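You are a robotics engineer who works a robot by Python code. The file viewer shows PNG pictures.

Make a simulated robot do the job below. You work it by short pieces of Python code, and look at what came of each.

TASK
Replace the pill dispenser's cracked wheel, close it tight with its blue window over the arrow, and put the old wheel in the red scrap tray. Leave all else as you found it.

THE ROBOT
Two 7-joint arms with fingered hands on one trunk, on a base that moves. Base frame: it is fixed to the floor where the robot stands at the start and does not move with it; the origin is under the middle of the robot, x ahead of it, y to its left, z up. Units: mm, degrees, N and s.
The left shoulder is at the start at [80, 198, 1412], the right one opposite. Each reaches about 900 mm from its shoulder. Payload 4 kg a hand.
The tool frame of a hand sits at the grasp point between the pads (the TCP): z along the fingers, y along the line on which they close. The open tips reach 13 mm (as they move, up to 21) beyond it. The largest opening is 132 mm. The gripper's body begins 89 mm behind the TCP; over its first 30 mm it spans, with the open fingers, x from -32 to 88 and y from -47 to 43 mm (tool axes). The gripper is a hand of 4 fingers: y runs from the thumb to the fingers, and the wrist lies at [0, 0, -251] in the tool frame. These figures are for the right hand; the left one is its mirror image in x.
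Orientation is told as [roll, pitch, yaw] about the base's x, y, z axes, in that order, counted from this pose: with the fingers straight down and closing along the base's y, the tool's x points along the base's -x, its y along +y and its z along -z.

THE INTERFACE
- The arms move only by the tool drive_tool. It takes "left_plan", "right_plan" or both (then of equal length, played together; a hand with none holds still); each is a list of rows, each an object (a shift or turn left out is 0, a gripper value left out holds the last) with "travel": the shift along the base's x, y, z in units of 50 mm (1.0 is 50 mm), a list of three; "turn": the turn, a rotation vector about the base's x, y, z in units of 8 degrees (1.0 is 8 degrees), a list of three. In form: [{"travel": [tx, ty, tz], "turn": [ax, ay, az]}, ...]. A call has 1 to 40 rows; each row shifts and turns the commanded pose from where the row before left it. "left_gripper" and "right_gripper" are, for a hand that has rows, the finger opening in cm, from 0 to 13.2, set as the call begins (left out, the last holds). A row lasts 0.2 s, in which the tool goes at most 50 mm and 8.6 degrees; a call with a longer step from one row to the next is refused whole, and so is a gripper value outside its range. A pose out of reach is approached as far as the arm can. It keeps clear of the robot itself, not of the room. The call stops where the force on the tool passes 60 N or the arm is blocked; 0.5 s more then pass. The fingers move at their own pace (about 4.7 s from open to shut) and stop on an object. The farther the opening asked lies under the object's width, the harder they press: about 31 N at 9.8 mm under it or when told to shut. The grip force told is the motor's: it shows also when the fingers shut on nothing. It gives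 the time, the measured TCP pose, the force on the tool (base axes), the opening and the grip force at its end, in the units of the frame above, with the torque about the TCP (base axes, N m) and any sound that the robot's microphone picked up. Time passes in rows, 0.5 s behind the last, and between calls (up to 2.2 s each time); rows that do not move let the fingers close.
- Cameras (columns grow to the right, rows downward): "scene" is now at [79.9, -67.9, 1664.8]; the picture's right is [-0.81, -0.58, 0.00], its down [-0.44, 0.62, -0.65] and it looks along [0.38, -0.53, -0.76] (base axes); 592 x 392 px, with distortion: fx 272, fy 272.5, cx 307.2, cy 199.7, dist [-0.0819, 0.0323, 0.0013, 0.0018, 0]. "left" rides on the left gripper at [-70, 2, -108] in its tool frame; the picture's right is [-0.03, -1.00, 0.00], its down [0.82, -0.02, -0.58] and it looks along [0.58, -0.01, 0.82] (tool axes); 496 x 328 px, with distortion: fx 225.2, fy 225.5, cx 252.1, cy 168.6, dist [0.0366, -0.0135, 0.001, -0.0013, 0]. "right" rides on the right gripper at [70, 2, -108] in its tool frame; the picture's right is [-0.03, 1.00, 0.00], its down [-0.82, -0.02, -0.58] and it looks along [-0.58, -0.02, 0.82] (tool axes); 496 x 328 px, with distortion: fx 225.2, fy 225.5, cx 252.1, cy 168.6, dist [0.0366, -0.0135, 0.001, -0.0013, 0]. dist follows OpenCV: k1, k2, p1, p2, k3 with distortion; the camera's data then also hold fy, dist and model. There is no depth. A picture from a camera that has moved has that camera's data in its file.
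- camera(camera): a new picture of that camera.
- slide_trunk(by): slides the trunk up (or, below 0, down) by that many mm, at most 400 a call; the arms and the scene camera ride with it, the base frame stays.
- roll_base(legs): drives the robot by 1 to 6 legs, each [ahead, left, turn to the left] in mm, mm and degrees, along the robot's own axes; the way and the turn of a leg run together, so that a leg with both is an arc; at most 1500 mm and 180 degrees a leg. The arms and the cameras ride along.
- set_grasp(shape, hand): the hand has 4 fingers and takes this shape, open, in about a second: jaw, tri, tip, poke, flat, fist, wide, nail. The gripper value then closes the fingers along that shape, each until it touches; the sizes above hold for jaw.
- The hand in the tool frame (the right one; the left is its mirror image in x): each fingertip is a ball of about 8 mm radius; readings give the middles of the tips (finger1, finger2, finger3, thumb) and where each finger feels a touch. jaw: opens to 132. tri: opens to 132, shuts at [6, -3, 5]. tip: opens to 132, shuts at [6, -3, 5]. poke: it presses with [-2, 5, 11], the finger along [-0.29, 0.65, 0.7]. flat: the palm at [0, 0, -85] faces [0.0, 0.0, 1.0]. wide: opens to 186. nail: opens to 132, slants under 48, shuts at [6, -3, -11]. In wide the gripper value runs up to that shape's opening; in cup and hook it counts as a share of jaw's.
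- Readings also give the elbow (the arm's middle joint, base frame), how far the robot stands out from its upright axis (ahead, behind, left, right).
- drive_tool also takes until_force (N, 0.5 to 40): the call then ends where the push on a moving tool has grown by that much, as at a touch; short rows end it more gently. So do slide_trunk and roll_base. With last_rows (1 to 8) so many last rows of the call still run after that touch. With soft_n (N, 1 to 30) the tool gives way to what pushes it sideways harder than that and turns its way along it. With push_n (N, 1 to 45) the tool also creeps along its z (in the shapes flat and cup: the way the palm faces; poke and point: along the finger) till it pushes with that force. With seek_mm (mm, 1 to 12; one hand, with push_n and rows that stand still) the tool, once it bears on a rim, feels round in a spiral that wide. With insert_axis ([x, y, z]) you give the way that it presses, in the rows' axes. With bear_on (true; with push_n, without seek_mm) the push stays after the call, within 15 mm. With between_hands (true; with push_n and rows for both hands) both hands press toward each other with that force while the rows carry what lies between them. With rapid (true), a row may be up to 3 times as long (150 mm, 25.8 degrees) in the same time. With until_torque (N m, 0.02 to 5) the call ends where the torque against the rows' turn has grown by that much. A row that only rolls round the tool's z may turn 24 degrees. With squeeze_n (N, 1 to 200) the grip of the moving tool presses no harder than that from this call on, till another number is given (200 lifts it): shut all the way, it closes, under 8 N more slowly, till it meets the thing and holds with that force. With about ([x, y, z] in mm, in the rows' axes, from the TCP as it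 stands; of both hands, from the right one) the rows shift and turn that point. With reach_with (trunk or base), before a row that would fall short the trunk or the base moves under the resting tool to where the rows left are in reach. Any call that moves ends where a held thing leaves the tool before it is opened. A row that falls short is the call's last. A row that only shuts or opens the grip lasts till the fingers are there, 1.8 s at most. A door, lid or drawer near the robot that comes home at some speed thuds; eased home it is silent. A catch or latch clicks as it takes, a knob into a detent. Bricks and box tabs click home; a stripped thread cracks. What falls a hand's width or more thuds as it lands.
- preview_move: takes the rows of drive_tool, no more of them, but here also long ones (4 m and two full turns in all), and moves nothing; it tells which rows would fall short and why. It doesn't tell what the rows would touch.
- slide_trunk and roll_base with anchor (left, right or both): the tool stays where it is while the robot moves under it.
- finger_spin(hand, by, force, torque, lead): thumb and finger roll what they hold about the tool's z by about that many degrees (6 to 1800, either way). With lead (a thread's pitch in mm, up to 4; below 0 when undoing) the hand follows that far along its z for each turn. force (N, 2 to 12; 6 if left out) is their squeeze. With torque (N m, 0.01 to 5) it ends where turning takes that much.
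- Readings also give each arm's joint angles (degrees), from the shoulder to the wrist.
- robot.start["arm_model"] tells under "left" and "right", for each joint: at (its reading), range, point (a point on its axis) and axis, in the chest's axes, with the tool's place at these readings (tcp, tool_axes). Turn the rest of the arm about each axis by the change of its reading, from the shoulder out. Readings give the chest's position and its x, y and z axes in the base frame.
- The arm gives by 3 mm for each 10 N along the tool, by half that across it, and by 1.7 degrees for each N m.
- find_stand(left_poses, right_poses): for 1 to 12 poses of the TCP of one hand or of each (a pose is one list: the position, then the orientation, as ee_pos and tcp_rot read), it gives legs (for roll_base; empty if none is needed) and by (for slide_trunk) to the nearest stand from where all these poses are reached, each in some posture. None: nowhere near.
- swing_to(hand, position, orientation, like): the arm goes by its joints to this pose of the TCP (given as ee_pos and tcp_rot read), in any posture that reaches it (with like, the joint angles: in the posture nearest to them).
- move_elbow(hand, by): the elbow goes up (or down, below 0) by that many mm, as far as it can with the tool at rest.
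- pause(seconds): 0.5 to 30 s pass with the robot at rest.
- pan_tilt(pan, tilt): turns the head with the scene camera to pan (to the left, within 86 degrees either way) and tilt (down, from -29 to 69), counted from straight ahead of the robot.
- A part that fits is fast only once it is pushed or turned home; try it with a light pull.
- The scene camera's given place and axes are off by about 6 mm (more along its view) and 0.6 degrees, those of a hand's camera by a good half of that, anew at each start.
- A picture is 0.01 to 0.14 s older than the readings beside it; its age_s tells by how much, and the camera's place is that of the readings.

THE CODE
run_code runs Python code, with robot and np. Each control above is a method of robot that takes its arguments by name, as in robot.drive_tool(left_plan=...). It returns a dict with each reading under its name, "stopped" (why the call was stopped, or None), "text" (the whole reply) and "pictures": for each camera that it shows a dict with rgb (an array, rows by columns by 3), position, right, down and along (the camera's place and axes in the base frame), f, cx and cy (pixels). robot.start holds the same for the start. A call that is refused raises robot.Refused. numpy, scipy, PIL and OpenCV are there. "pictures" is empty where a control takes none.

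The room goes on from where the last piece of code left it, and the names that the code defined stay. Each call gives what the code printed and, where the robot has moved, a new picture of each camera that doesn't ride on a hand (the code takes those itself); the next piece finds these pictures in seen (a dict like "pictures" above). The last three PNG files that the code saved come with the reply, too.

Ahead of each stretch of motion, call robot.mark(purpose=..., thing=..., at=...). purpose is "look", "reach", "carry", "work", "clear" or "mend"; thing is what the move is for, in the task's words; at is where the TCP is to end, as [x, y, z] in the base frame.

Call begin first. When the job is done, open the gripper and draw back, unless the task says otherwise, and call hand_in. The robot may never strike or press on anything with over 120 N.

Request:
begin()

```text
The code runs in /workdir/runs/start0.
clock: 0.0
left_ee_pos: [450.9, -89.2, 932.2]
left_tcp_rot: [0.0, 0.0, 0.0]
left_force: [0.5, 0.0, -0.3]
left_wrist_torque: [-0.02, 0.01, 0.03]
left_width: 132.0
left_gripper_force: 0.1
left_shape: jaw
left_fingertips: [[-17.8, 73.6, 5.7], [18.2, 74.5, 5.4], [17.5, -75.0, 5.1], [-18.0, -74.4, 5.3]]
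left_joint angles: [-37.6, 25.2, -3.8, 88.1, 125.4, 140.9, -107.0]
left_elbow: [211.4, 96.9, 1118.6]
right_ee_pos: [334.6, -372.8, 1012.8]
right_tcp_rot: [0.0, 0.0, 0.0]
right_force: [0.7, -0.5, 0.0]
right_wrist_torque: [-0.03, 0.01, 0.0]
right_width: 131.8
right_gripper_force: 0.2
right_shape: jaw
right_fingertips: [[18.1, 73.3, 5.0], [-17.8, 74.2, 5.7], [-18.1, -73.6, 5.6], [18.0, -73.4, 5.2]]
right_joint angles: [34.4, -41.6, 76.6, 79.9, 115.3, 153.4, -9.1]
right_elbow: [92.0, -205.4, 1168.9]
trunk travel left (down, up): [-821.0, 19.0]
robot x, y, heading: [-2.2, 0.3, -0.1]
stands out: [545.0, 275.0, 291.0, 455.0]
chest position: [2.0, -0.7, 1411.8]
chest axes: [[1.0, 0.0, -0.0016], [0.0, 1.0, 0.0011], [0.0016, -0.0011, 1.0]]
head pan, tilt: [-54.4, 49.5]
at 0 s; pictures: scene
```

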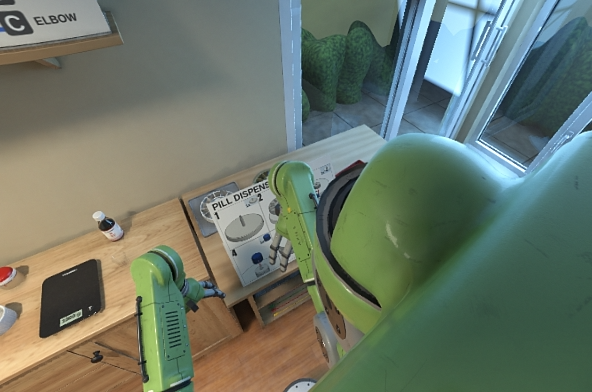

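```python
from PIL import Image
import cv2, json
def save(p,name,s=2):
    im=Image.fromarray(p['rgb']); im=im.resize((im.width*s,im.height*s),Image.LANCZOS); im.save(name)
def shot(c,name=None,s=2):
    r=robot.camera(camera=c); p=r['pictures'][c]; save(p,name or c+'.png',s); return p
print(robot.start.keys())
P0={c:shot(c) for c in ['scene','left','right']}
for c,p in P0.items(): print(c,{k:v for k,v in p.items() if k!='rgb'})
print(robot.start['arm_model'])
```

```text
dict_keys(['stopped', 'text', 'clock', 'left_ee_pos', 'left_tcp_rot', 'left_force', 'left_wrist_torque', 'left_width', 'left_gripper_force', 'left_shape', 'left_fingertips', 'left_joint angles', 'left_elbow', 'right_ee_pos', 'right_tcp_rot', 'right_force', 'right_wrist_torque', 'right_width', 'right_gripper_force', 'right_shape', 'right_fingertips', 'right_joint angles', 'right_elbow', 'trunk travel left (down, up)', 'robot x, y, heading', 'stands out', 'chest position', 'chest axes', 'head pan, tilt', 'pictures', 'arm_model'])
scene {'position': array([  79.9,  -67.9, 1664.8]), 'right': array([-8.132e-01, -5.820e-01,  6.000e-04]), 'down': array([-0.4438,  0.6194, -0.6476]), 'along': array([ 0.3765, -0.5269, -0.762 ]), 'f': 272.0, 'cx': 307.2, 'cy': 199.7, 'fy': 272.5, 'dist': array([-0.0819,  0.0323,  0.0013,  0.0018,  0.    ]), 'model': 'radial', 'age_s': 0.052}
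left {'position': array([ 521.4,  -87. , 1039.6]), 'right': array([ 2.570e-02, -9.997e-01,  1.000e-04]), 'down': array([-0.8153, -0.0208,  0.5787]), 'along': array([-0.5785, -0.015 , -0.8156]), 'f': 225.2, 'cx': 252.1, 'cy': 168.6, 'fy': 225.5, 'dist': array([ 0.0366, -0.0135,  0.001 , -0.0013,  0.    ]), 'model': 'radial', 'age_s': 0.026}
right {'position': array([ 266. , -369.1, 1121. ]), 'right': array([0.0265, 0.9997, 0.0011]), 'down': array([ 0.8162, -0.0222,  0.5773]), 'along': array([ 0.5772, -0.0144, -0.8165]), 'f': 225.2, 'cx': 252.1, 'cy': 168.6, 'fy': 225.5, 'dist': array([ 0.0366, -0.0135,  0.001 , -0.0013,  0.    ]), 'model': 'radial', 'age_s': 0.037}
{'left': {'at': [-37.64, 25.19, -3.8, 88.07, 125.4, 140.9, -106.99], 'range': [[-107.0, 107.0], [-66.0, 124.0], [-26.0, 95.0], [2.0, 147.0], [-164.0, 164.0], [-164.0, 164.0], [-172.0, 172.0]], 'point': [[77.6, 199.2, 100.1], [77.8, 199.1, 0.0], [134.6, 155.3, -151.8], [209.9, 97.2, -294.8], [292.3, 33.7, -296.1], [447.1, -85.7, -226.5], [447.3, -85.8, -296.5]], 'axis': [[-0.0016, 0.0011, 1.0], [-0.6106, -0.7919, -0.0001], [-0.6106, -0.7919, -0.0001], [-0.6106, -0.7919, -0.0001], [-0.7461, 0.5754, -0.335], [-0.2542, 0.8294, 0.4975], [-0.0026, 0.0024, 1.0]], 'slides': [False, False, False, False, False, False, False], 'tcp': [447.8, -86.3, -477.9], 'tool_axes': [[-1.0, 0.0002, -0.0026], [0.0002, 1.0, -0.0024], [0.0026, -0.0024, -1.0]]}, 'right': {'at': [34.44, -41.57, 76.58, 79.89, 115.34, 153.38, -9.1], 'range': [[-107.0, 107.0], [-66.0, 124.0], [-26.0, 95.0], [2.0, 147.0], [-164.0, 164.0], [-164.0, 164.0], [-172.0, 172.0]], 'point': [[77.6, -195.8, 100.5], [77.8, -195.9, 0.5], [-13.9, -133.1, -125.4], [90.1, -204.4, -242.0], [175.6, -263.0, -233.4], [330.7, -369.3, -145.6], [330.9, -369.4, -215.6]], 'axis': [[0.0016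, -0.0011, -1.0], [-0.5655, -0.8247, 0.0], [-0.5655, -0.8247, 0.0], [-0.5655, -0.8247, 0.0], [0.7474, -0.5124, 0.4229], [0.8564, -0.1378, -0.4976], [0.0027, -0.0013, -1.0]], 'slides': [False, False, False, False, False, False, False], 'tcp': [331.4, -369.7, -397.0], 'tool_axes': [[-1.0, 0.0002, -0.0027], [0.0002, 1.0, -0.0013], [0.0027, -0.0013, -1.0]]}}
at 0 s; pictures: scene.png, left.png, right.png
```

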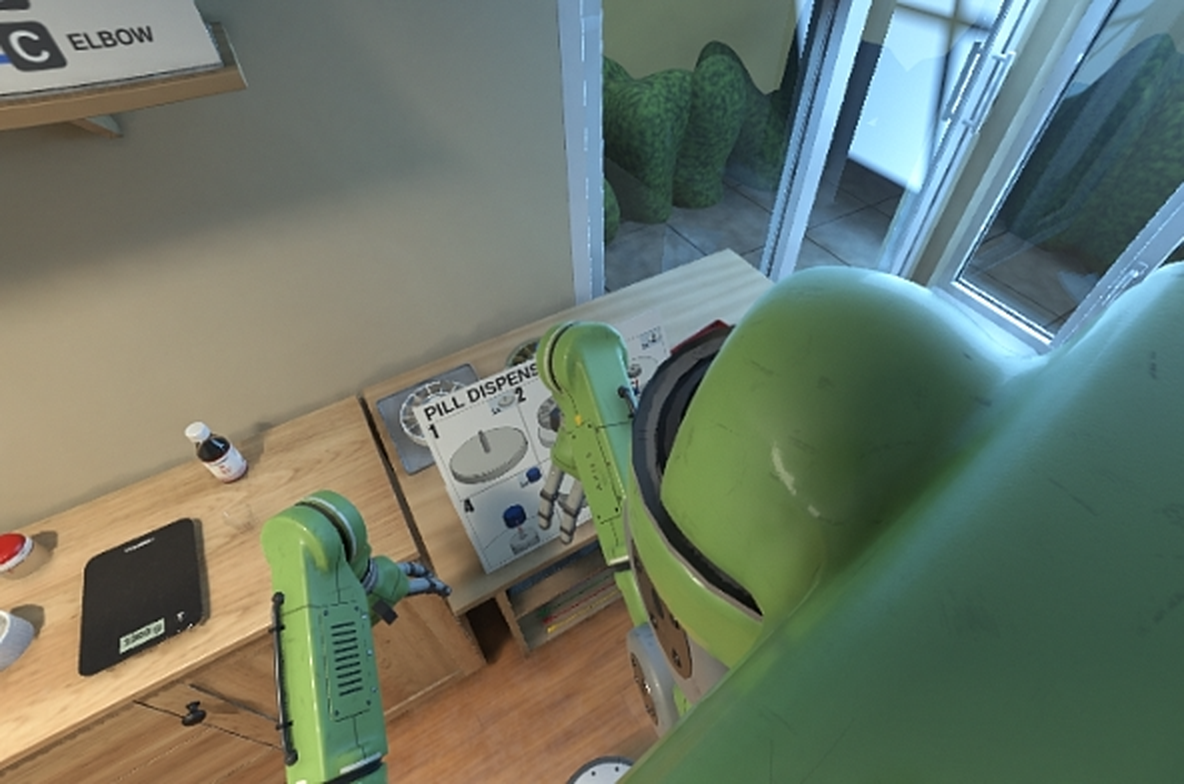

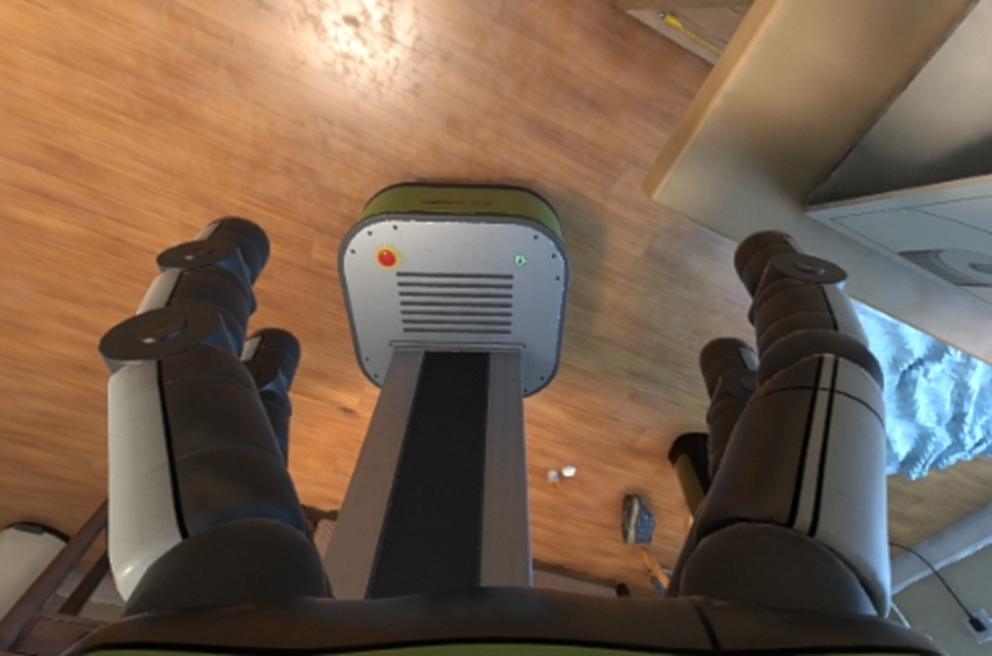

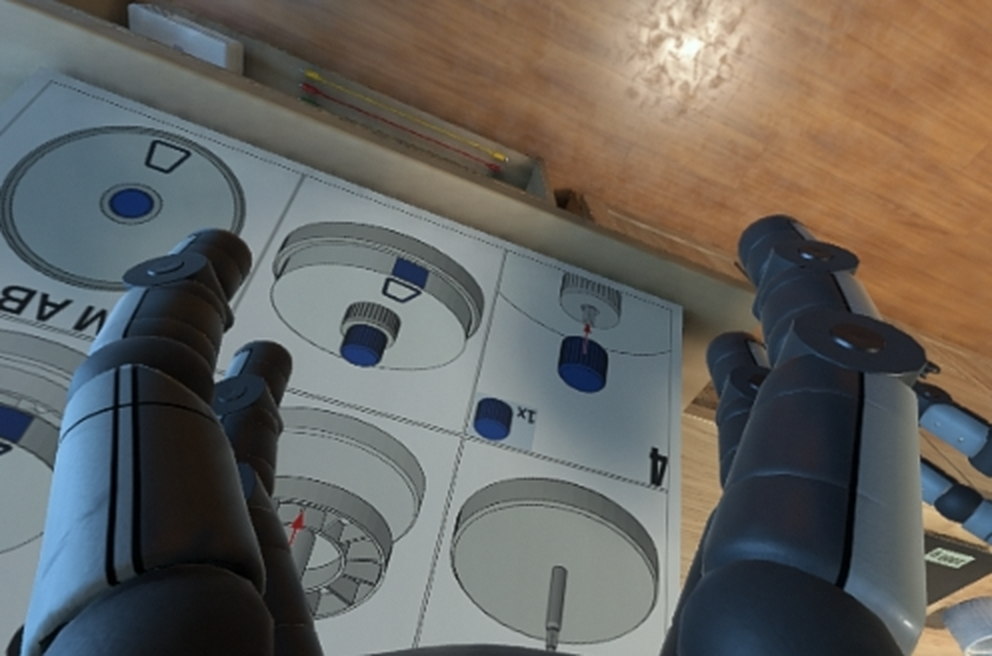

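```python
def K(p): return np.array([[p['f'],0,p['cx']],[0,p['fy'],p['cy']],[0,0,1.]])
def Rm(p): return np.array([p['right'],p['down'],p['along']],float)
def ray(p,u,v):
    x,y=cv2.undistortPointsIter(np.array([[[u,v]]],float),K(p),np.array(p['dist'],float),None,None,(3,100,1e-9))[0,0]
    d=Rm(p).T@np.array([x,y,1.]); return np.array(p['position'],float),d/np.linalg.norm(d)
def onz(p,u,v,z):
    o,d=ray(p,u,v); return o+d*(z-o[2])/d[2]
def proj(p,X):
    X=np.atleast_2d(np.array(X,float)); Xc=(X-np.array(p['position']))@Rm(p).T
    return cv2.projectPoints(Xc,np.zeros(3),np.zeros(3),K(p),np.array(p['dist'],float))[0].reshape(-1,2)
def tri(obs):
    A=np.zeros((3,3));b=np.zeros(3);rs=[]
    for p,u,v in obs:
        o,d=ray(p,u,v);M=np.eye(3)-np.outer(d,d);A+=M;b+=M@o;rs.append((o,M))
    X=np.linalg.solve(A,b); return X.round(1),[round(float(np.linalg.norm(M@(X-o))),1) for o,M in rs]
def crop(p,box,name,s=6,grid=False):
    im=Image.fromarray(p['rgb']).crop(box); im=im.resize((im.width*s,im.height*s),Image.BICUBIC)
    if grid:
        from PIL import ImageDraw
        d=ImageDraw.Draw(im)
        for u in range((box[0]+9)//10*10,box[2],10):
            x=(u-box[0]+.5)*s; d.line([x,0,x,8],fill='yellow'); d.text((x+2,8),str(u),fill='yellow')
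        for v in range((box[1]+9)//10*10,box[3],10):
            y=(v-box[1]+.5)*s; d.line([0,y,8,y],fill='yellow'); d.text((10,y-4),str(v),fill='yellow')
    im.save(name)
crop(P0['scene'],(170,110,400,330),'a.png',5,True)
print('card BL',tri([(P0['scene'],243,286.5),(P0['right'],341,153)]))
print('table corner',tri([(P0['scene'],228,306),(P0['left'],326,99)]))
print('blue knob drawn',tri([(P0['scene'],257,258),(P0['right'],291,182)]))
print('pin base',tri([(P0['scene'],244,225.5),(P0['right'],279,284)]))
Image.fromarray(P0['right']['rgb']).rotate(180).resize((1488,984),Image.BICUBIC).save('b.png')
```

```text
card BL (array([ 455.6, -232.8,  814.3]), [0.7, 0.7])
table corner (array([ 448.9, -160.2,  815.7]), [2.3, 2.3])
blue knob drawn (array([ 460.4, -319.1,  876.2]), [2.5, 2.5])
pin base (array([ 512.5, -343.5,  988.7]), [3.2, 3.2])
at 0 s; pictures: a.png, b.png
```

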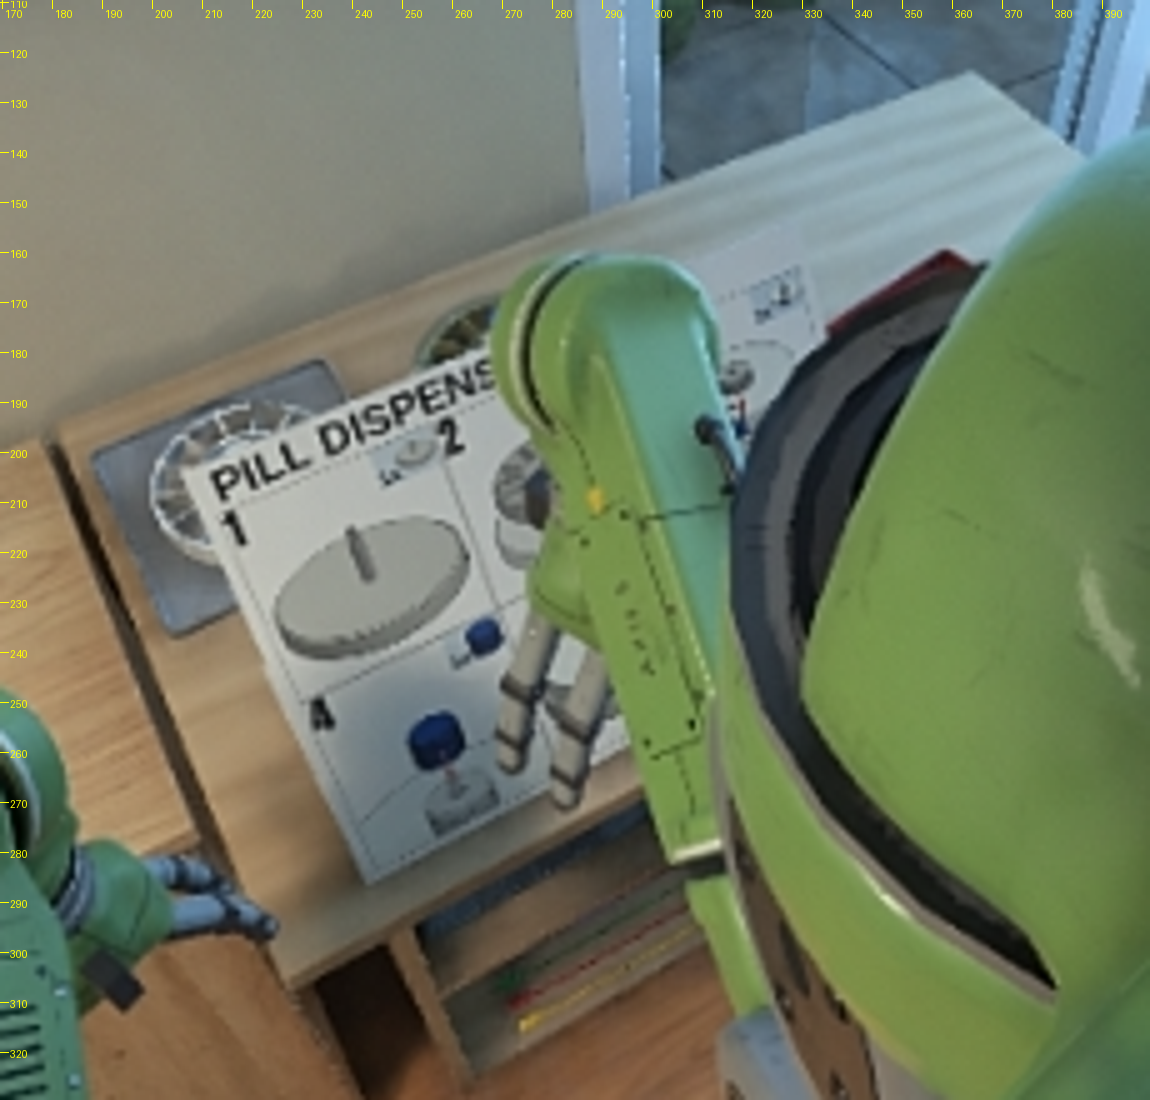

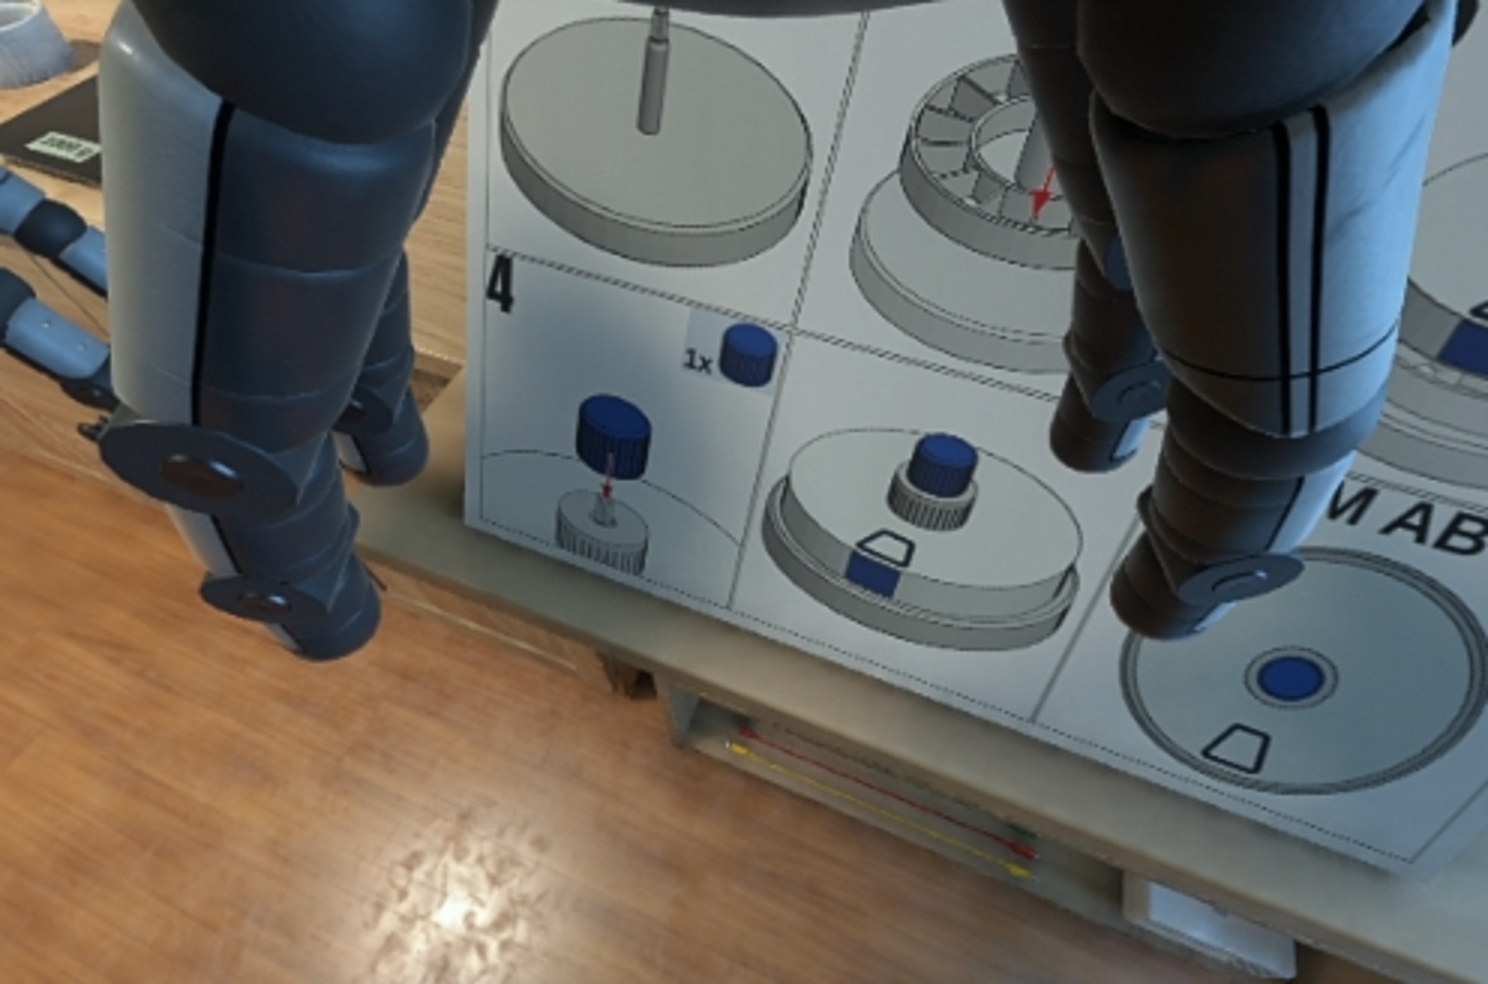

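```python
S=P0['scene']
BL=onz(P0['right'],341,153,815); BR=onz(P0['right'],26,34,815); print(BL,BR,np.linalg.norm(BL-BR))
e=(BR-BL)/np.linalg.norm(BR-BL); print(e,np.degrees(np.arctan2(e[1],e[0])))
n=np.cross(e,np.array([512.5,-343.5,988.7])-BL); n/=np.linalg.norm(n); print(n)
def onplane(p,u,v,X0,n):
    o,d=ray(p,u,v); return o+d*((X0-o)@n)/(d@n)
print('TL',onplane(S,206.5,203,BL,n),'TR',onplane(S,329,154,BL,n))
for nm,(u,v) in dict(FL=(228,306),BLt=(181,195),BRt=(364,124),Redge=(385,138),front=(296,268),tray1=(188,200),tray2=(234,181),tray3=(204,236),wheel=(218,205),disp=(270,183),red1=(335,174),red2=(359,160),wall=(100,232)).items(): print(nm,onz(S,u,v,815).round())
```

```text
[ 455.93380793 -233.1471529   815.        ] [ 286.01926825 -628.39354307  815.        ] 430.22164024488626
[-0.39494652 -0.91870411  0.        ] -113.26263869825924
[-0.80495172  0.34604491  0.48198097]
TL [ 590.1520698  -295.15814478 1083.67826082] TR [ 425.17201501 -674.47169327 1080.48009172]
FL [ 448. -158.  815.]
BLt [ 951. -365.  815.]
BRt [  563. -1274.   815.]
Redge [  417. -1227.   815.]
front [ 354. -387.  815.]
tray1 [ 903. -365.  815.]
tray2 [ 824. -556.  815.]
tray3 [ 710. -287.  815.]
wheel [ 779. -421.  815.]
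disp [ 686. -639.  815.]
red1 [ 486. -850.  815.]
red2 [ 444. -996.  815.]
wall [1059.  -55.  815.]
at 0 s; pictures: none, as the robot has not moved
```

```python
from scipy.spatial.transform import Rotation as Rot
from scipy.optimize import least_squares
AM=robot.start['arm_model']
def fk(hand,q):
    m=AM[hand]; R=np.eye(3); t=np.zeros(3); pts=[]
    for i in range(7):
        p=np.array(m['point'][i]); a=np.array(m['axis'][i]); a=a/np.linalg.norm(a)
        pts.append(R@p+t)
        Ri=Rot.from_rotvec(a*np.radians(q[i]-m['at'][i])).as_matrix()
        t=t+R@(p-Ri@p); R=R@Ri
    return np.array(pts),R@np.array(m['tcp'])+t,R@np.array(m['tool_axes']).T
for q in ([0,0,0,0,0,0,0],[0,0,0,2,0,0,0],[0,60,-26,2,0,0,0],[0,60,0,2,0,0,0]):
    pts,tcp,R=fk('right',q); print(q,'\n',pts.round(),tcp.round(),np.linalg.norm(pts[5]-pts[1]))
TO=np.array([448.,-158.,0]); U=np.array([-0.392,-0.920,0]); V=np.array([0.920,-0.392,0]); Z=np.array([0,0,1.])
def T(u,v,z): return TO+u*U+v*V+z*Z
def toT(X): X=np.array(X,float)-TO; return np.stack([X@U,X@V,X@Z],-1)
print(robot.find_stand(right_poses=[list(T(350,407,850))+[0,0,-23]]))
print(robot.find_stand(left_poses=[list(T(113,407,830))+[0,0,-23]],right_poses=[list(T(350,407,850))+[0,0,-23]]))
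```

```text
[0, 0, 0, 0, 0, 0, 0] 
 [[  78. -196.  100.]
 [  78. -196.    0.]
 [  78. -196. -167.]
 [ 114. -196. -335.]
 [  79. -196. -433.]
 [  79. -197. -640.]
 [  79. -197. -710.]] [  79. -197. -892.] 640.9435064546094
[0, 0, 0, 2, 0, 0, 0] 
 [[  78. -196.  100.]
 [  78. -196.    0.]
 [  78. -196. -167.]
 [ 114. -196. -335.]
 [  82. -196. -434.]
 [  90. -197. -641.]
 [  92. -197. -711.]] [  99. -197. -893.] 642.1055755094748
[0, 60, -26, 2, 0, 0, 0] 
 [[  78. -196.  100.]
 [  78. -196.    0.]
 [ 223. -196.  -83.]
 [ 347. -196. -202.]
 [ 376. -196. -302.]
 [ 498. -196. -470.]
 [ 539. -196. -526.]] [ 646. -197. -673.] 630.6585056470652
[0, 60, 0, 2, 0, 0, 0] 
 [[  78. -196.  100.]
 [  78. -196.    0.]
 [ 223. -196.  -83.]
 [ 387. -196. -136.]
 [ 456. -196. -213.]
 [ 640. -196. -310.]
 [ 702. -196. -343.]] [ 862. -196. -428.] 642.1055755094746
{'stopped': None, 'text': 'legs: [[225.0, -225.0, 0.0]]\nby: -100.0', 'legs': [[225.0, -225.0, 0.0]], 'by': -100.0, 'pictures': {}}
{'stopped': None, 'text': 'legs: [[150.0, -450.0, 0.0], [0.0, 0.0, -15.0]]\nby: -300.0', 'legs': [[150.0, -450.0, 0.0], [0.0, 0.0, -15.0]], 'by': -300.0, 'pictures': {}}
at 0 s; pictures: scene
```

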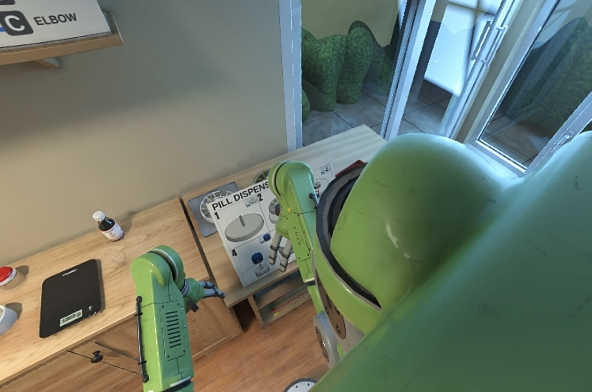

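```python
L=P0['left']
for nm,(u,v,z) in dict(basefront=(230,92,30),baseR=(286,135,200),baseL=(169,135,200),basetopfront=(230,107,200),blue1=(423,152,0),blue2=(445,238,0),blue3=(495,225,0),pole=(345,220,0),shoe=(318,260,0),paper=(282,236,0),shelf=(315,5,0)).items():
    X=onz(L,u,v,z); print(nm,X.round(),toT(X).round())
print('robot',toT([0,0,0]))
crop(L,(280,0,496,328),'a.png',4,True)
print('shelf', tri([(S,262,326),(P0['right'],272,78)]), toT(tri([(S,262,326),(P0['right'],272,78)])[0]))
print('yellow', tri([(S,274.5,314),(P0['right'],251,78.5),(L,334,9)]))
```

```text
basefront [217.   2.  30.] [ -57. -275.   30.]
baseR [  99. -238.  200.] [ 210. -289.  200.]
baseL [ 86. 243. 200.] [-227. -490.  200.]
basetopfront [212. -11. 200.] [ -43. -275.  200.]
blue1 [  -84. -1011.     0.] [ 993. -155.    0.]
blue2 [ -780. -1486.     0.] [1703. -609.    0.]
blue3 [ -634. -1746.     0.] [1885. -373.    0.]
pole [-621. -739.    0.] [ 954. -756.    0.]
shoe [-1081.  -647.     0.] [ 1049. -1215.     0.]
paper [-800. -335.    0.] [  652. -1079.     0.]
shelf [ 532. -320.    0.] [117. 141.   0.]
robot [  30.256 -474.096    0.   ]
shelf (array([ 542.5, -279.8,   14.4]), [9.1, 9.1]) [ 75.012  134.6856  14.4   ]
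yellow (array([ 523.4, -374.3,   55.1]), [8.2, 5.2, 3.5])
at 0 s; pictures: a.png
```

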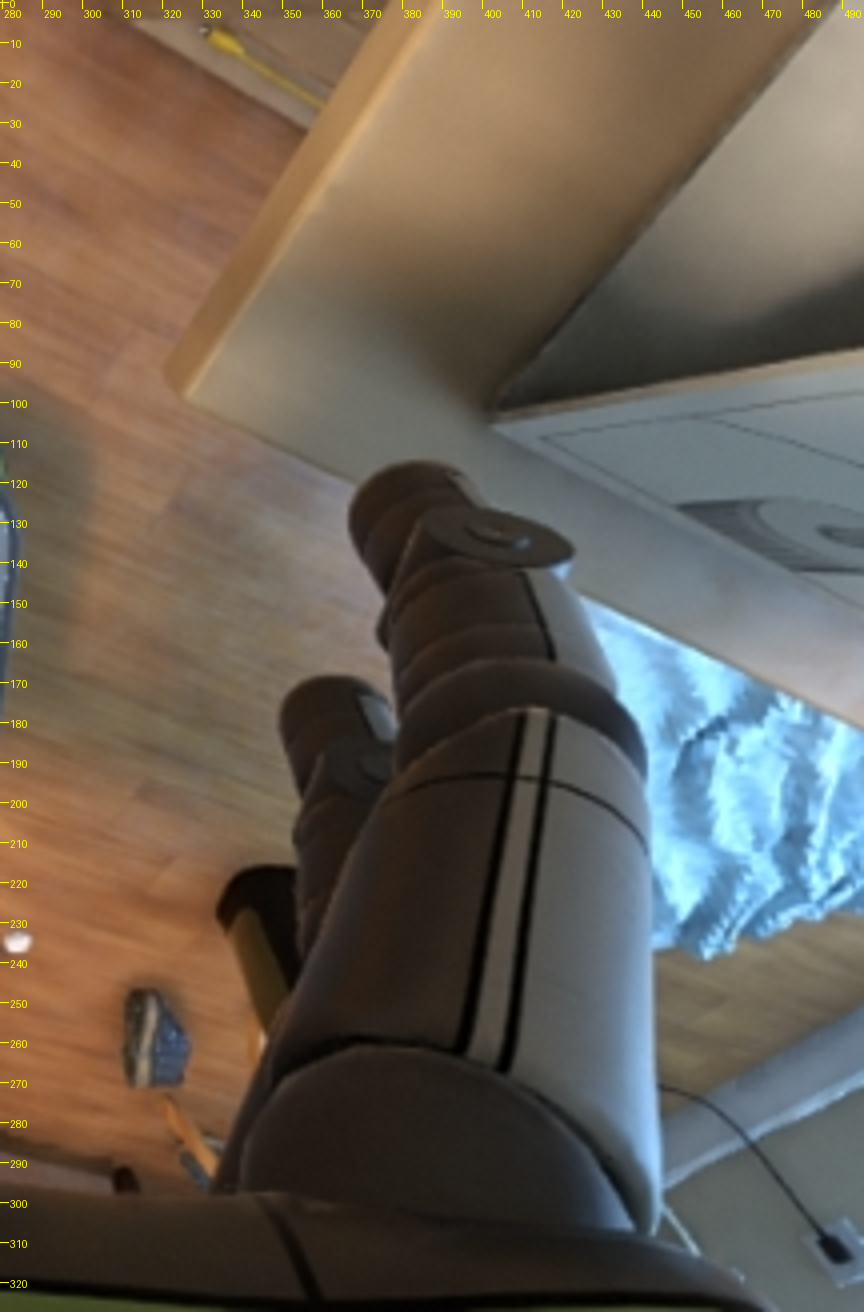

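```python
R0=np.diag([-1.,1,-1])
def Rof(rpy): return Rot.from_euler('xyz',rpy,degrees=True).as_matrix()@R0
def rpyof(R): return Rot.from_matrix(R@R0).as_euler('xyz',degrees=True)
ST=dict(robot.start)
def upd(r,show=True,hands=('left','right')):
    ST.update({k:v for k,v in r.items() if k!='pictures'})
    if show:
        print('t',r.get('clock'),'stopped:',r['stopped'])
        for h in hands:
            print(h,'pos',ST[h+'_ee_pos'],'T',toT(ST[h+'_ee_pos']).round(1),'rot',ST[h+'_tcp_rot'],'F',ST[h+'_force'],'M',ST[h+'_wrist_torque'],'w',ST[h+'_width'],'g',ST[h+'_gripper_force'],'q',ST[h+'_joint angles'],'elbT',toT(ST[h+'_elbow']).round())
        known=set(robot.start.keys())
        for k in r:
            if k not in known: print('  ',k,':',r[k])
    return r
def pos(h): return np.array(ST[h+'_ee_pos'],float)
def ori(h): return Rof(ST[h+'_tcp_rot'])
def ease(n):
    t=np.linspace(0,1,n+1); return 0.35*t+0.65*(3*t**2-2*t**3)
def rows_from(P,Rs):
    return [dict(travel=((P[i+1]-P[i])/50).tolist(),turn=(np.degrees(Rot.from_matrix(Rs[i+1]@Rs[i].T).as_rotvec())/8).tolist()) for i in range(len(P)-1)]
def path(wps,blend=40):
    W=[np.array(w,float) for w in wps]; out=[W[0]]
    for i in range(1,len(W)-1):
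        a,b,c=W[i-1],W[i],W[i+1]; la,lc=np.linalg.norm(a-b),np.linalg.norm(c-b)
        r=min(blend,la/2,lc/2); p0=b+(a-b)/la*r; p1=b+(c-b)/lc*r
        for t in np.linspace(0,1,12): out.append((1-t)**2*p0+2*t*(1-t)*b+t*t*p1)
    out.append(W[-1]); out=np.array(out); s=np.r_[0,np.cumsum(np.linalg.norm(np.diff(out,axis=0),axis=1))]
    return out,s
def plan(h,wps,R=None,rv=None,n=None,step=30,blend=40,span=(0,1),full=False):
    out,s=path([pos(h)]+list(wps),blend); Ra=ori(h)
    if rv is None: rv=np.zeros(3) if R is None else np.degrees(Rot.from_matrix(R@Ra.T).as_rotvec())
    rv=np.array(rv,float)
    if n is None: n=int(max(2,np.ceil(s[-1]/step),np.ceil(np.linalg.norm(rv)/(span[1]-span[0])/6.2)))
    e=ease(n); P=np.stack([np.interp(e*s[-1],s,out[:,k]) for k in range(3)],1)
    f=np.clip((e-span[0])/(span[1]-span[0]),0,1)
    Rs=[Rot.from_rotvec(np.radians(rv*x)).as_matrix()@Ra for x in f]
    return (rows_from(P,Rs),P,Rs) if full else rows_from(P,Rs)
lp=plan('left',[[340,300,1150]],rv=[0,0,180],n=29)
rp=plan('right',[[340,-373,1150]],n=29)
print(robot.preview_move(left_plan=lp,right_plan=rp)['text'])
print('wall shelf',toT(onplane(S,113,12,T(0,550,0),V)), toT(onplane(S,60,66,T(0,550,0),V)))
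```

```text
left hand would fall short: row 18, 19, 20, 21, 22, 23, 24, 25, 26, 28 (row 18: joint 3, 6 at its end (1 is at the shoulder); short by 6.0 mm and 2.0 degrees; no clear posture reaches the last pose from here; it does with the base -200.0 mm ahead and 0.0 to the left; it does with the tool turned by [21.0, -21.0, 0.0] degrees about the base axes; with reach_with the robot looks for a place from which the rows are in reach)
right hand would fall short: row 9, 10, 11, 12, 13, 14, 15, 16, 17, 18, 19, 20, 21, 22, 23, 24, 25, 26, 27 (row 9: the arm would meet the robot's body; short by 5.0 mm and 0.0 degrees; no clear posture reaches the last pose from here; it does with the base 0.0 mm ahead and 200.0 to the left; it does with the tool turned by [0.0, -30.0, 0.0] degrees about the base axes; with reach_with the robot looks for a place from which the rows are in reach)
left fingertips at the last pose, as now bent (base frame): [[321.0, 228.0, 1145.0], [357.0, 228.0, 1145.0], [357.0, 376.0, 1145.0], [321.0, 376.0, 1145.0]]
right fingertips at the last pose, as now bent (base frame): [[321.0, -297.0, 1146.0], [357.0, -297.0, 1146.0], [356.0, -445.0, 1146.0], [320.0, -445.0, 1146.0]]
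wall shelf [  47.67459915  550.0352     1477.11930462] [-124.87000216  550.0352     1383.45207621]
at 0 s; pictures: scene
```

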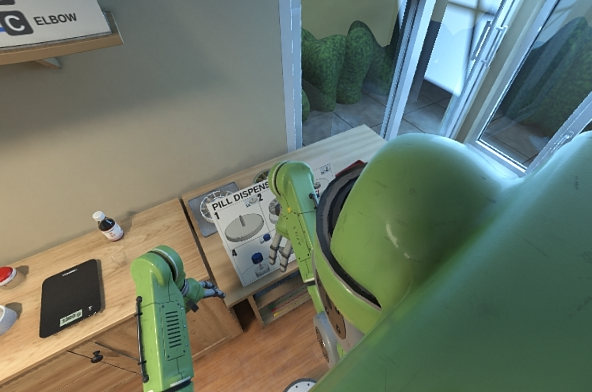

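```python
for lt,rt in [([480,320,1130],[420,-440,1125]),([520,320,1130],[450,-450,1125])]:
    lp=plan('left',[lt],rv=[0,0,180],n=29)
    rp=plan('right',[rt],n=29)
    print(toT(rt),robot.preview_move(left_plan=lp,right_plan=rp)['text'])
```

```text
[ 270.416   84.784 1125.   ] left hand would fall short: row 25, 27 (row 25: joint 3, 6 at its end (1 is at the shoulder); short by 7.0 mm and 3.0 degrees; no clear posture reaches the last pose from here; it does with the base -71.0 mm ahead and 71.0 to the left; it does with the tool turned by [15.0, 0.0, 0.0] degrees about the base axes; with reach_with the robot looks for a place from which the rows are in reach)
right hand would fall short: row 23, 27 (row 23: joint 3, 6 at its end (1 is at the shoulder); short by 6.0 mm and 0.0 degrees; no clear posture reaches the last pose from here; it does with the base 0.0 mm ahead and 100.0 to the left; it does with the tool turned by [-15.0, 0.0, 0.0] degrees about the base axes; with reach_with the robot looks for a place from which the rows are in reach)
left fingertips at the last pose, as now bent (base frame): [[461.0, 248.0, 1125.0], [497.0, 248.0, 1125.0], [497.0, 396.0, 1126.0], [461.0, 396.0, 1126.0]]
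right fingertips at the last pose, as now bent (base frame): [[401.0, -364.0, 1121.0], [437.0, -364.0, 1121.0], [437.0, -512.0, 1121.0], [401.0, -512.0, 1121.0]]
[ 267.856  116.304 1125.   ] every row is in reach
left fingertips at the last pose, as now bent (base frame): [[501.0, 248.0, 1125.0], [537.0, 248.0, 1125.0], [537.0, 396.0, 1126.0], [501.0, 396.0, 1126.0]]
right fingertips at the last pose, as now bent (base frame): [[431.0, -374.0, 1121.0], [467.0, -374.0, 1121.0], [467.0, -522.0, 1121.0], [431.0, -522.0, 1121.0]]
at 0 s; pictures: scene
```

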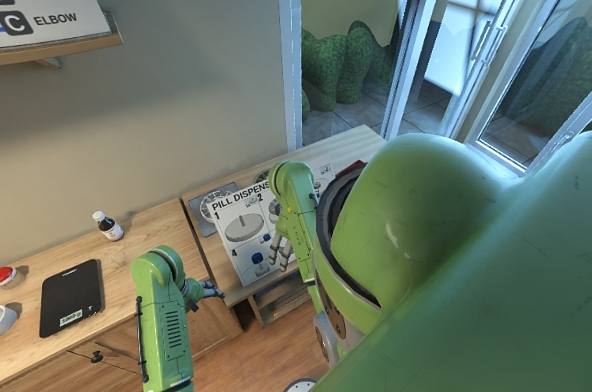

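```python
print('shelf front',toT(onz(S,123,42,1477)))
lp=plan('left',[[430,370,1060]],rv=[0,0,180],n=29)
rp=plan('right',[[450,-450,1125]],n=29)
pv=robot.preview_move(left_plan=lp,right_plan=rp)['text']; print(pv)
if pv.startswith('every'):
    robot.mark(purpose='reach',thing='pill dispenser (hands up over the card)',at=[450,-450,1125])
    r=upd(robot.drive_tool(left_plan=lp,right_plan=rp)); print(r['text'])
    P1={c:shot(c) for c in ['scene','left','right']}
    Image.fromarray(P1['right']['rgb']).rotate(180).resize((1488,984),Image.BICUBIC).save('right.png')
```

```text
shelf front [  44.96286938  303.81998352 1477.        ]
every row is in reach
left fingertips at the last pose, as now bent (base frame): [[411.0, 298.0, 1055.0], [447.0, 298.0, 1055.0], [447.0, 446.0, 1056.0], [411.0, 446.0, 1056.0]]
right fingertips at the last pose, as now bent (base frame): [[431.0, -374.0, 1121.0], [467.0, -374.0, 1121.0], [467.0, -522.0, 1121.0], [431.0, -522.0, 1121.0]]
t 6.9 stopped: None
left pos [430.3, 372.1, 1059.6] T [-480.8 -224.1 1059.6] rot [0.0, 0.0, 179.9] F [-0.1, 0.7, -0.3] M [-0.05, 0.0, -0.01] w 132.0 g 0.1 q [26.8, -20.6, 78.4, 60.6, 104.9, 165.0, -12.0] elbT [-261. -413. 1200.]
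right pos [449.1, -447.2, 1125.9] T [ 265.6  114.4 1125.9] rot [0.0, 0.1, 0.0] F [0.4, 0.3, 0.2] M [0.02, 0.0, 0.0] w 131.8 g 0.0 q [34.2, -4.4, 88.4, 34.2, 105.4, 164.4, -18.8] elbT [ 212. -168. 1262.]
   left joints allow a turn about the tool's z of : [170.0, -180.0]
   right joints allow a turn about the tool's z of : [190.0, -160.0]
clock: 6.9
left_ee_pos: [430.3, 372.1, 1059.6]
left_tcp_rot: [0.0, 0.0, 179.9]
left_force: [-0.1, 0.7, -0.3]
left_wrist_torque: [-0.05, 0.0, -0.01]
left_width: 132.0
left_gripper_force: 0.1
left_shape: jaw
left_fingertips: [[-17.8, 73.6, 5.7], [18.2, 74.5, 5.4], [17.5, -75.0, 5.1], [-18.0, -74.4, 5.3]]
left_joint angles: [26.8, -20.6, 78.4, 60.6, 104.9, 165.0, -12.0]
left_elbow: [170.4, 244.2, 1199.6]
right_ee_pos: [449.1, -447.2, 1125.9]
right_tcp_rot: [0.0, 0.1, 0.0]
right_force: [0.4, 0.3, 0.2]
right_wrist_torque: [0.02, 0.0, 0.0]
right_width: 131.8
right_gripper_force: 0.0
right_shape: jaw
right_fingertips: [[18.1, 73.3, 5.0], [-17.8, 74.2, 5.7], [-18.1, -73.6, 5.6], [18.0, -73.4, 5.2]]
right_joint angles: [34.2, -4.4, 88.4, 34.2, 105.4, 164.4, -18.8]
right_elbow: [210.5, -287.7, 1262.2]
left joints allow a turn about the tool's z of: [170.0, -180.0]
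right joints allow a turn about the tool's z of: [190.0, -160.0]
trunk travel left (down, up): [-821.0, 19.0]
robot x, y, heading: [-2.2, 0.3, -0.1]
stands out: [506.0, 275.0, 455.0, 530.0]
chest position: [2.5, -1.4, 1414.7]
chest axes: [[1.0, 0.0, -0.0019], [0.0, 1.0, 0.0003], [0.0019, -0.0003, 1.0]]
head pan, tilt: [-54.4, 49.5]
at 7 s; pictures: scene, scene.png, left.png, right.png
```

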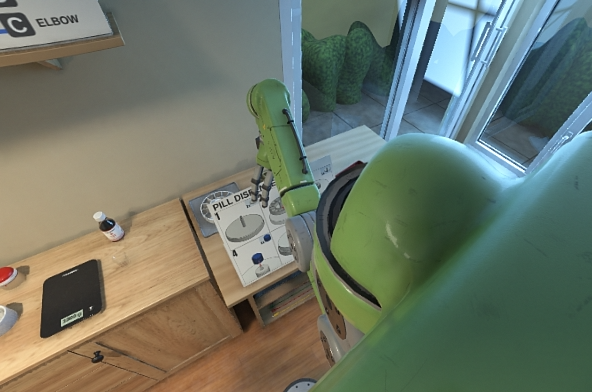

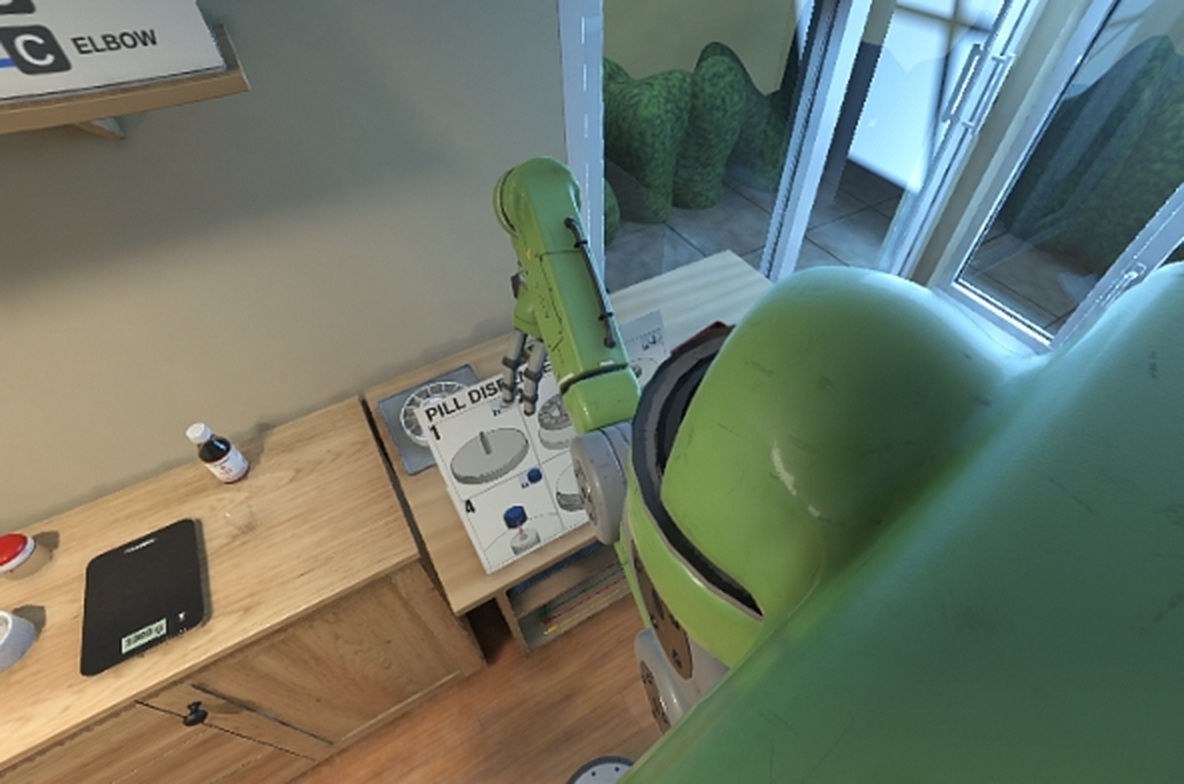

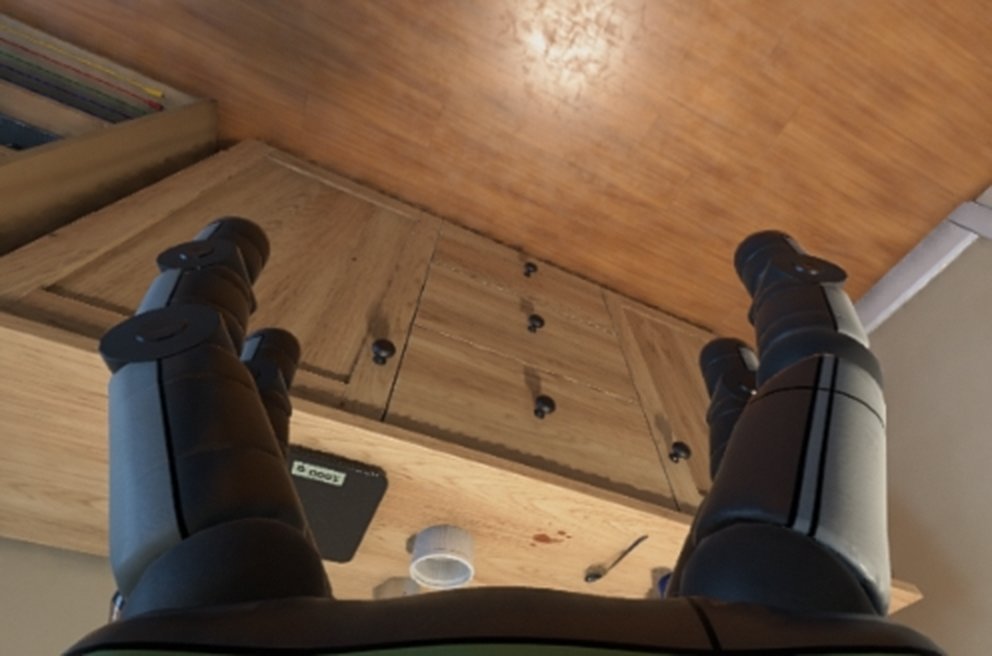

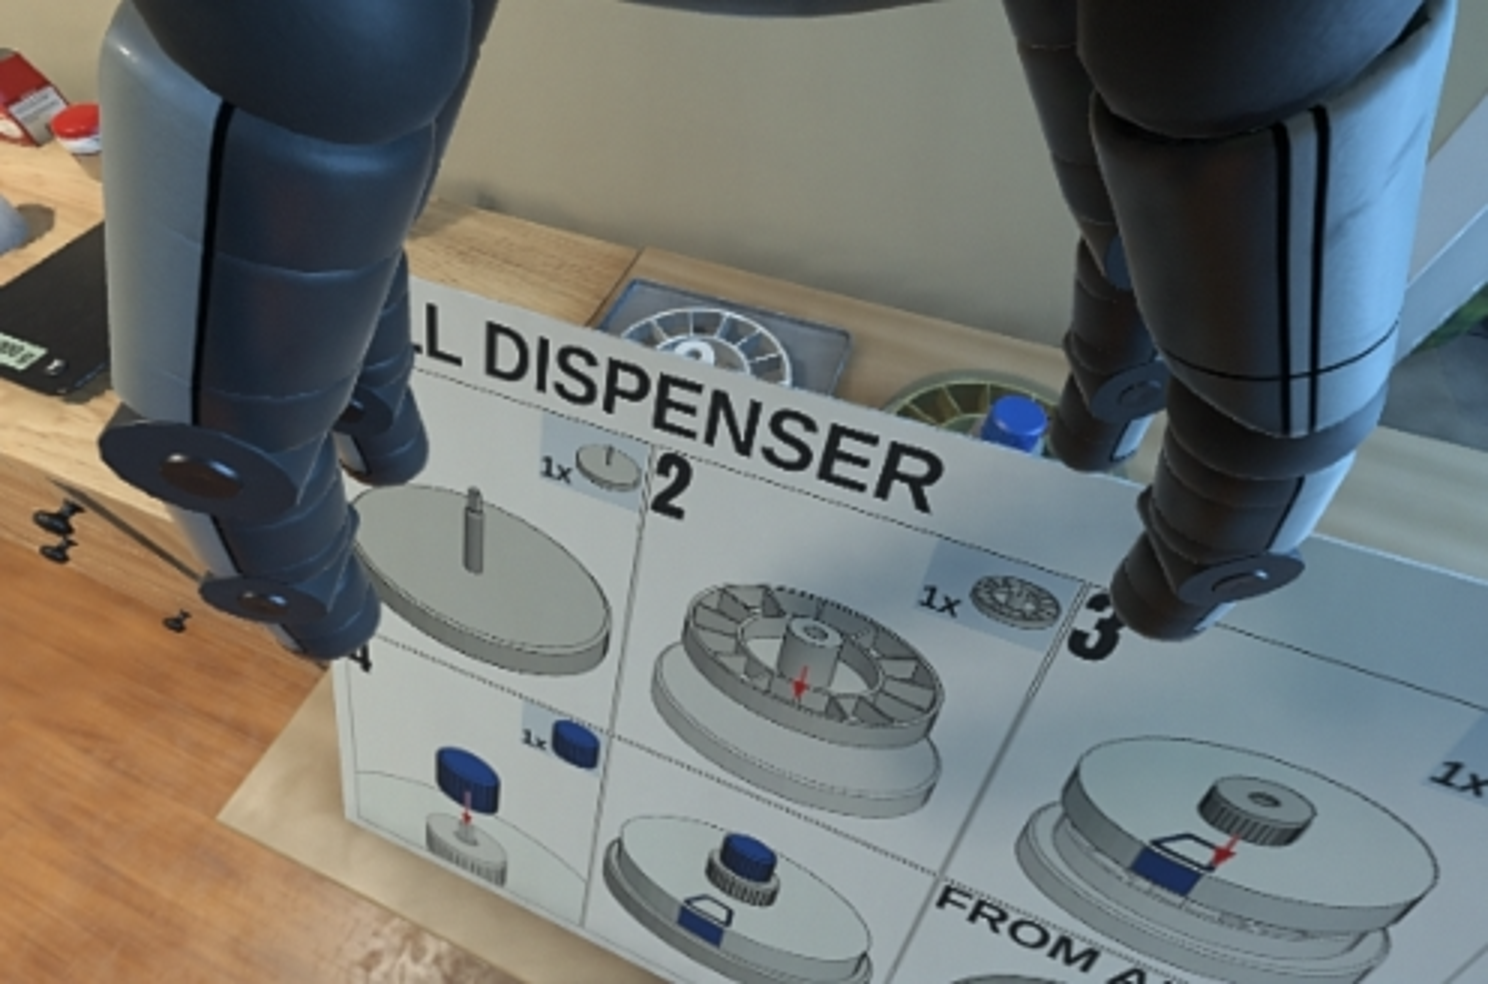

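```python
print('nut',toT(onz(P1['right'],495-1018/3,327-408/3,895)),toT(onz(P1['right'],495-1018/3,327-408/3,880)))
print('card edge chk',toT(onplane(P1['right'],495-900/3,327-412/3,BL,n)))
X,_=tri([(S,234,181),(P1['right'],495-851/3,327-331/3)]);print('tray corner',toT(X),_)
def planar(d,dz,q4):
    def f(x):
        pts,_,_=fk('right',[0,x[0],x[1],q4,0,0,0]); w=pts[5]-pts[1]; return [w[0]-d,w[2]+dz]
    s=least_squares(f,[10,50]); pts,_,_=fk('right',[0,*s.x,q4,0,0,0]); return s.x,(pts-pts[1])[:,[0,2]],s.cost
def segd(p,a,b):
    t=np.clip((p-a)@(b-a)/((b-a)@(b-a)),0,1); return np.linalg.norm(p-a-t*(b-a))
for sh in (1412,1431):
  for d in (440,470,500,520,540):
    o=[]
    for q4 in (2,20,40,60):
        x,pts,c=planar(d,sh-1090,q4)
        if c>1 or x[1]<-26: o.append(None); continue
        e=np.array([d-224,1083-sh]); o.append((int(x[1]),int(min(segd(e,pts[i],pts[i+1]) for i in range(1,5)))))
    print(sh,d,o)
```

```text
nut [357.41211195 391.52347402 895.        ] [360.40503935 406.60286096 880.        ]
card edge chk [ 288.52963329  185.40599396 1086.51766258]
tray corner [221.8888 518.5928 802.8   ] [3.1, 3.1]
1412 440 [(72, 76), (62, 53), (47, 29), (25, 8)]
1412 470 [(62, 77), (52, 53), (36, 30), (13, 11)]
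1412 500 [(49, 81), (40, 56), (23, 33), (-2, 19)]
1412 520 [(39, 86), (30, 60), (13, 39), (-18, 30)]
1412 540 [(25, 94), (18, 67), (-1, 48), None]
1431 440 [(67, 85), (58, 61), (42, 37), (20, 17)]
1431 470 [(56, 86), (47, 62), (31, 39), (7, 22)]
1431 500 [(43, 91), (34, 66), (17, 44), (-11, 32)]
1431 520 [(31, 97), (23, 71), (4, 51), None]
1431 540 [(12, 111), (8, 82), (-19, 69), None]
at 7 s; pictures: none, as the robot has not moved
```

```python
tgt=T(345,-170,0)[:2]; x0,y0,h0=ST['robot x, y, heading']; th=np.radians(-23.1-h0)
d=tgt-np.array([x0,y0]); a=-(np.radians(h0)+th/2)
leg=np.array([[np.cos(a),-np.sin(a)],[np.sin(a),np.cos(a)]])@d/(np.sin(th/2)/(th/2)); print(leg)
robot.mark(purpose='reach',thing='pill dispenser',at=T(792,280,1140).round().tolist())
r=upd(robot.roll_base(legs=[[float(leg[0]),float(leg[1]),float(np.degrees(th))]]))
print(r['robot x, y, heading'],toT(r['robot x, y, heading']))
if r['stopped'] is None:
    upd(robot.slide_trunk(by=16),False)
    r=upd(robot.pan_tilt(pan=0,tilt=60)); print(r['chest position'],r['trunk travel left (down, up)'])
def flip(p,name,s=3): Image.fromarray(p['rgb']).rotate(180).resize((496*s,328*s),Image.BICUBIC).save(name)
P2={c:shot(c) for c in ['scene','left','right']}
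flip(P2['left'],'left.png',2);flip(P2['right'],'right.png',2)
```

```text
[ 239.17705503 -371.31019849]
t 10.1 stopped: None
left pos [701.2, -238.0, 1060.3] T [ -25.7  264.3 1060.3] rot [-0.1, 0.0, 156.7] F [0.3, 0.3, 0.9] M [-0.01, 0.0, -0.01] w 132.0 g 0.0 q [26.7, -20.7, 78.7, 60.4, 104.7, 165.0, -12.1] elbT [  98.    5. 1200.]
right pos [396.5, -999.6, 1123.8] T [ 794.5  282.5 1123.8] rot [0.2, 0.1, -23.3] F [-0.4, 0.9, -0.4] M [0.0, -0.02, -0.04] w 131.8 g 0.1 q [34.3, -4.4, 88.5, 34.0, 105.3, 164.4, -18.9] elbT [ 632.   45. 1266.]
[164.0, -412.3, -23.2] [ 345.284  -161.5944  -23.2   ]
t 12.7 stopped: None
left pos [701.7, -237.8, 1075.7] T [ -26.   264.7 1075.7] rot [0.0, 0.1, 156.7] F [-0.2, -0.3, -0.1] M [0.0, 0.0, 0.0] w 132.0 g 0.0 q [26.7, -20.9, 79.4, 59.9, 104.7, 165.0, -12.0] elbT [ 102.    5. 1214.]
right pos [397.2, -996.8, 1141.6] T [ 791.6  282.1 1141.6] rot [0.2, 0.1, -23.3] F [0.3, -0.8, 0.1] M [0.02, 0.0, -0.01] w 131.8 g 0.1 q [34.2, -4.3, 88.9, 33.7, 104.9, 164.9, -19.4] elbT [ 633.   45. 1282.]
[162.7, -412.0, 1429.1] [-840.0, 0.0]
at 13 s; pictures: scene, scene.png, left.png, right.png
```

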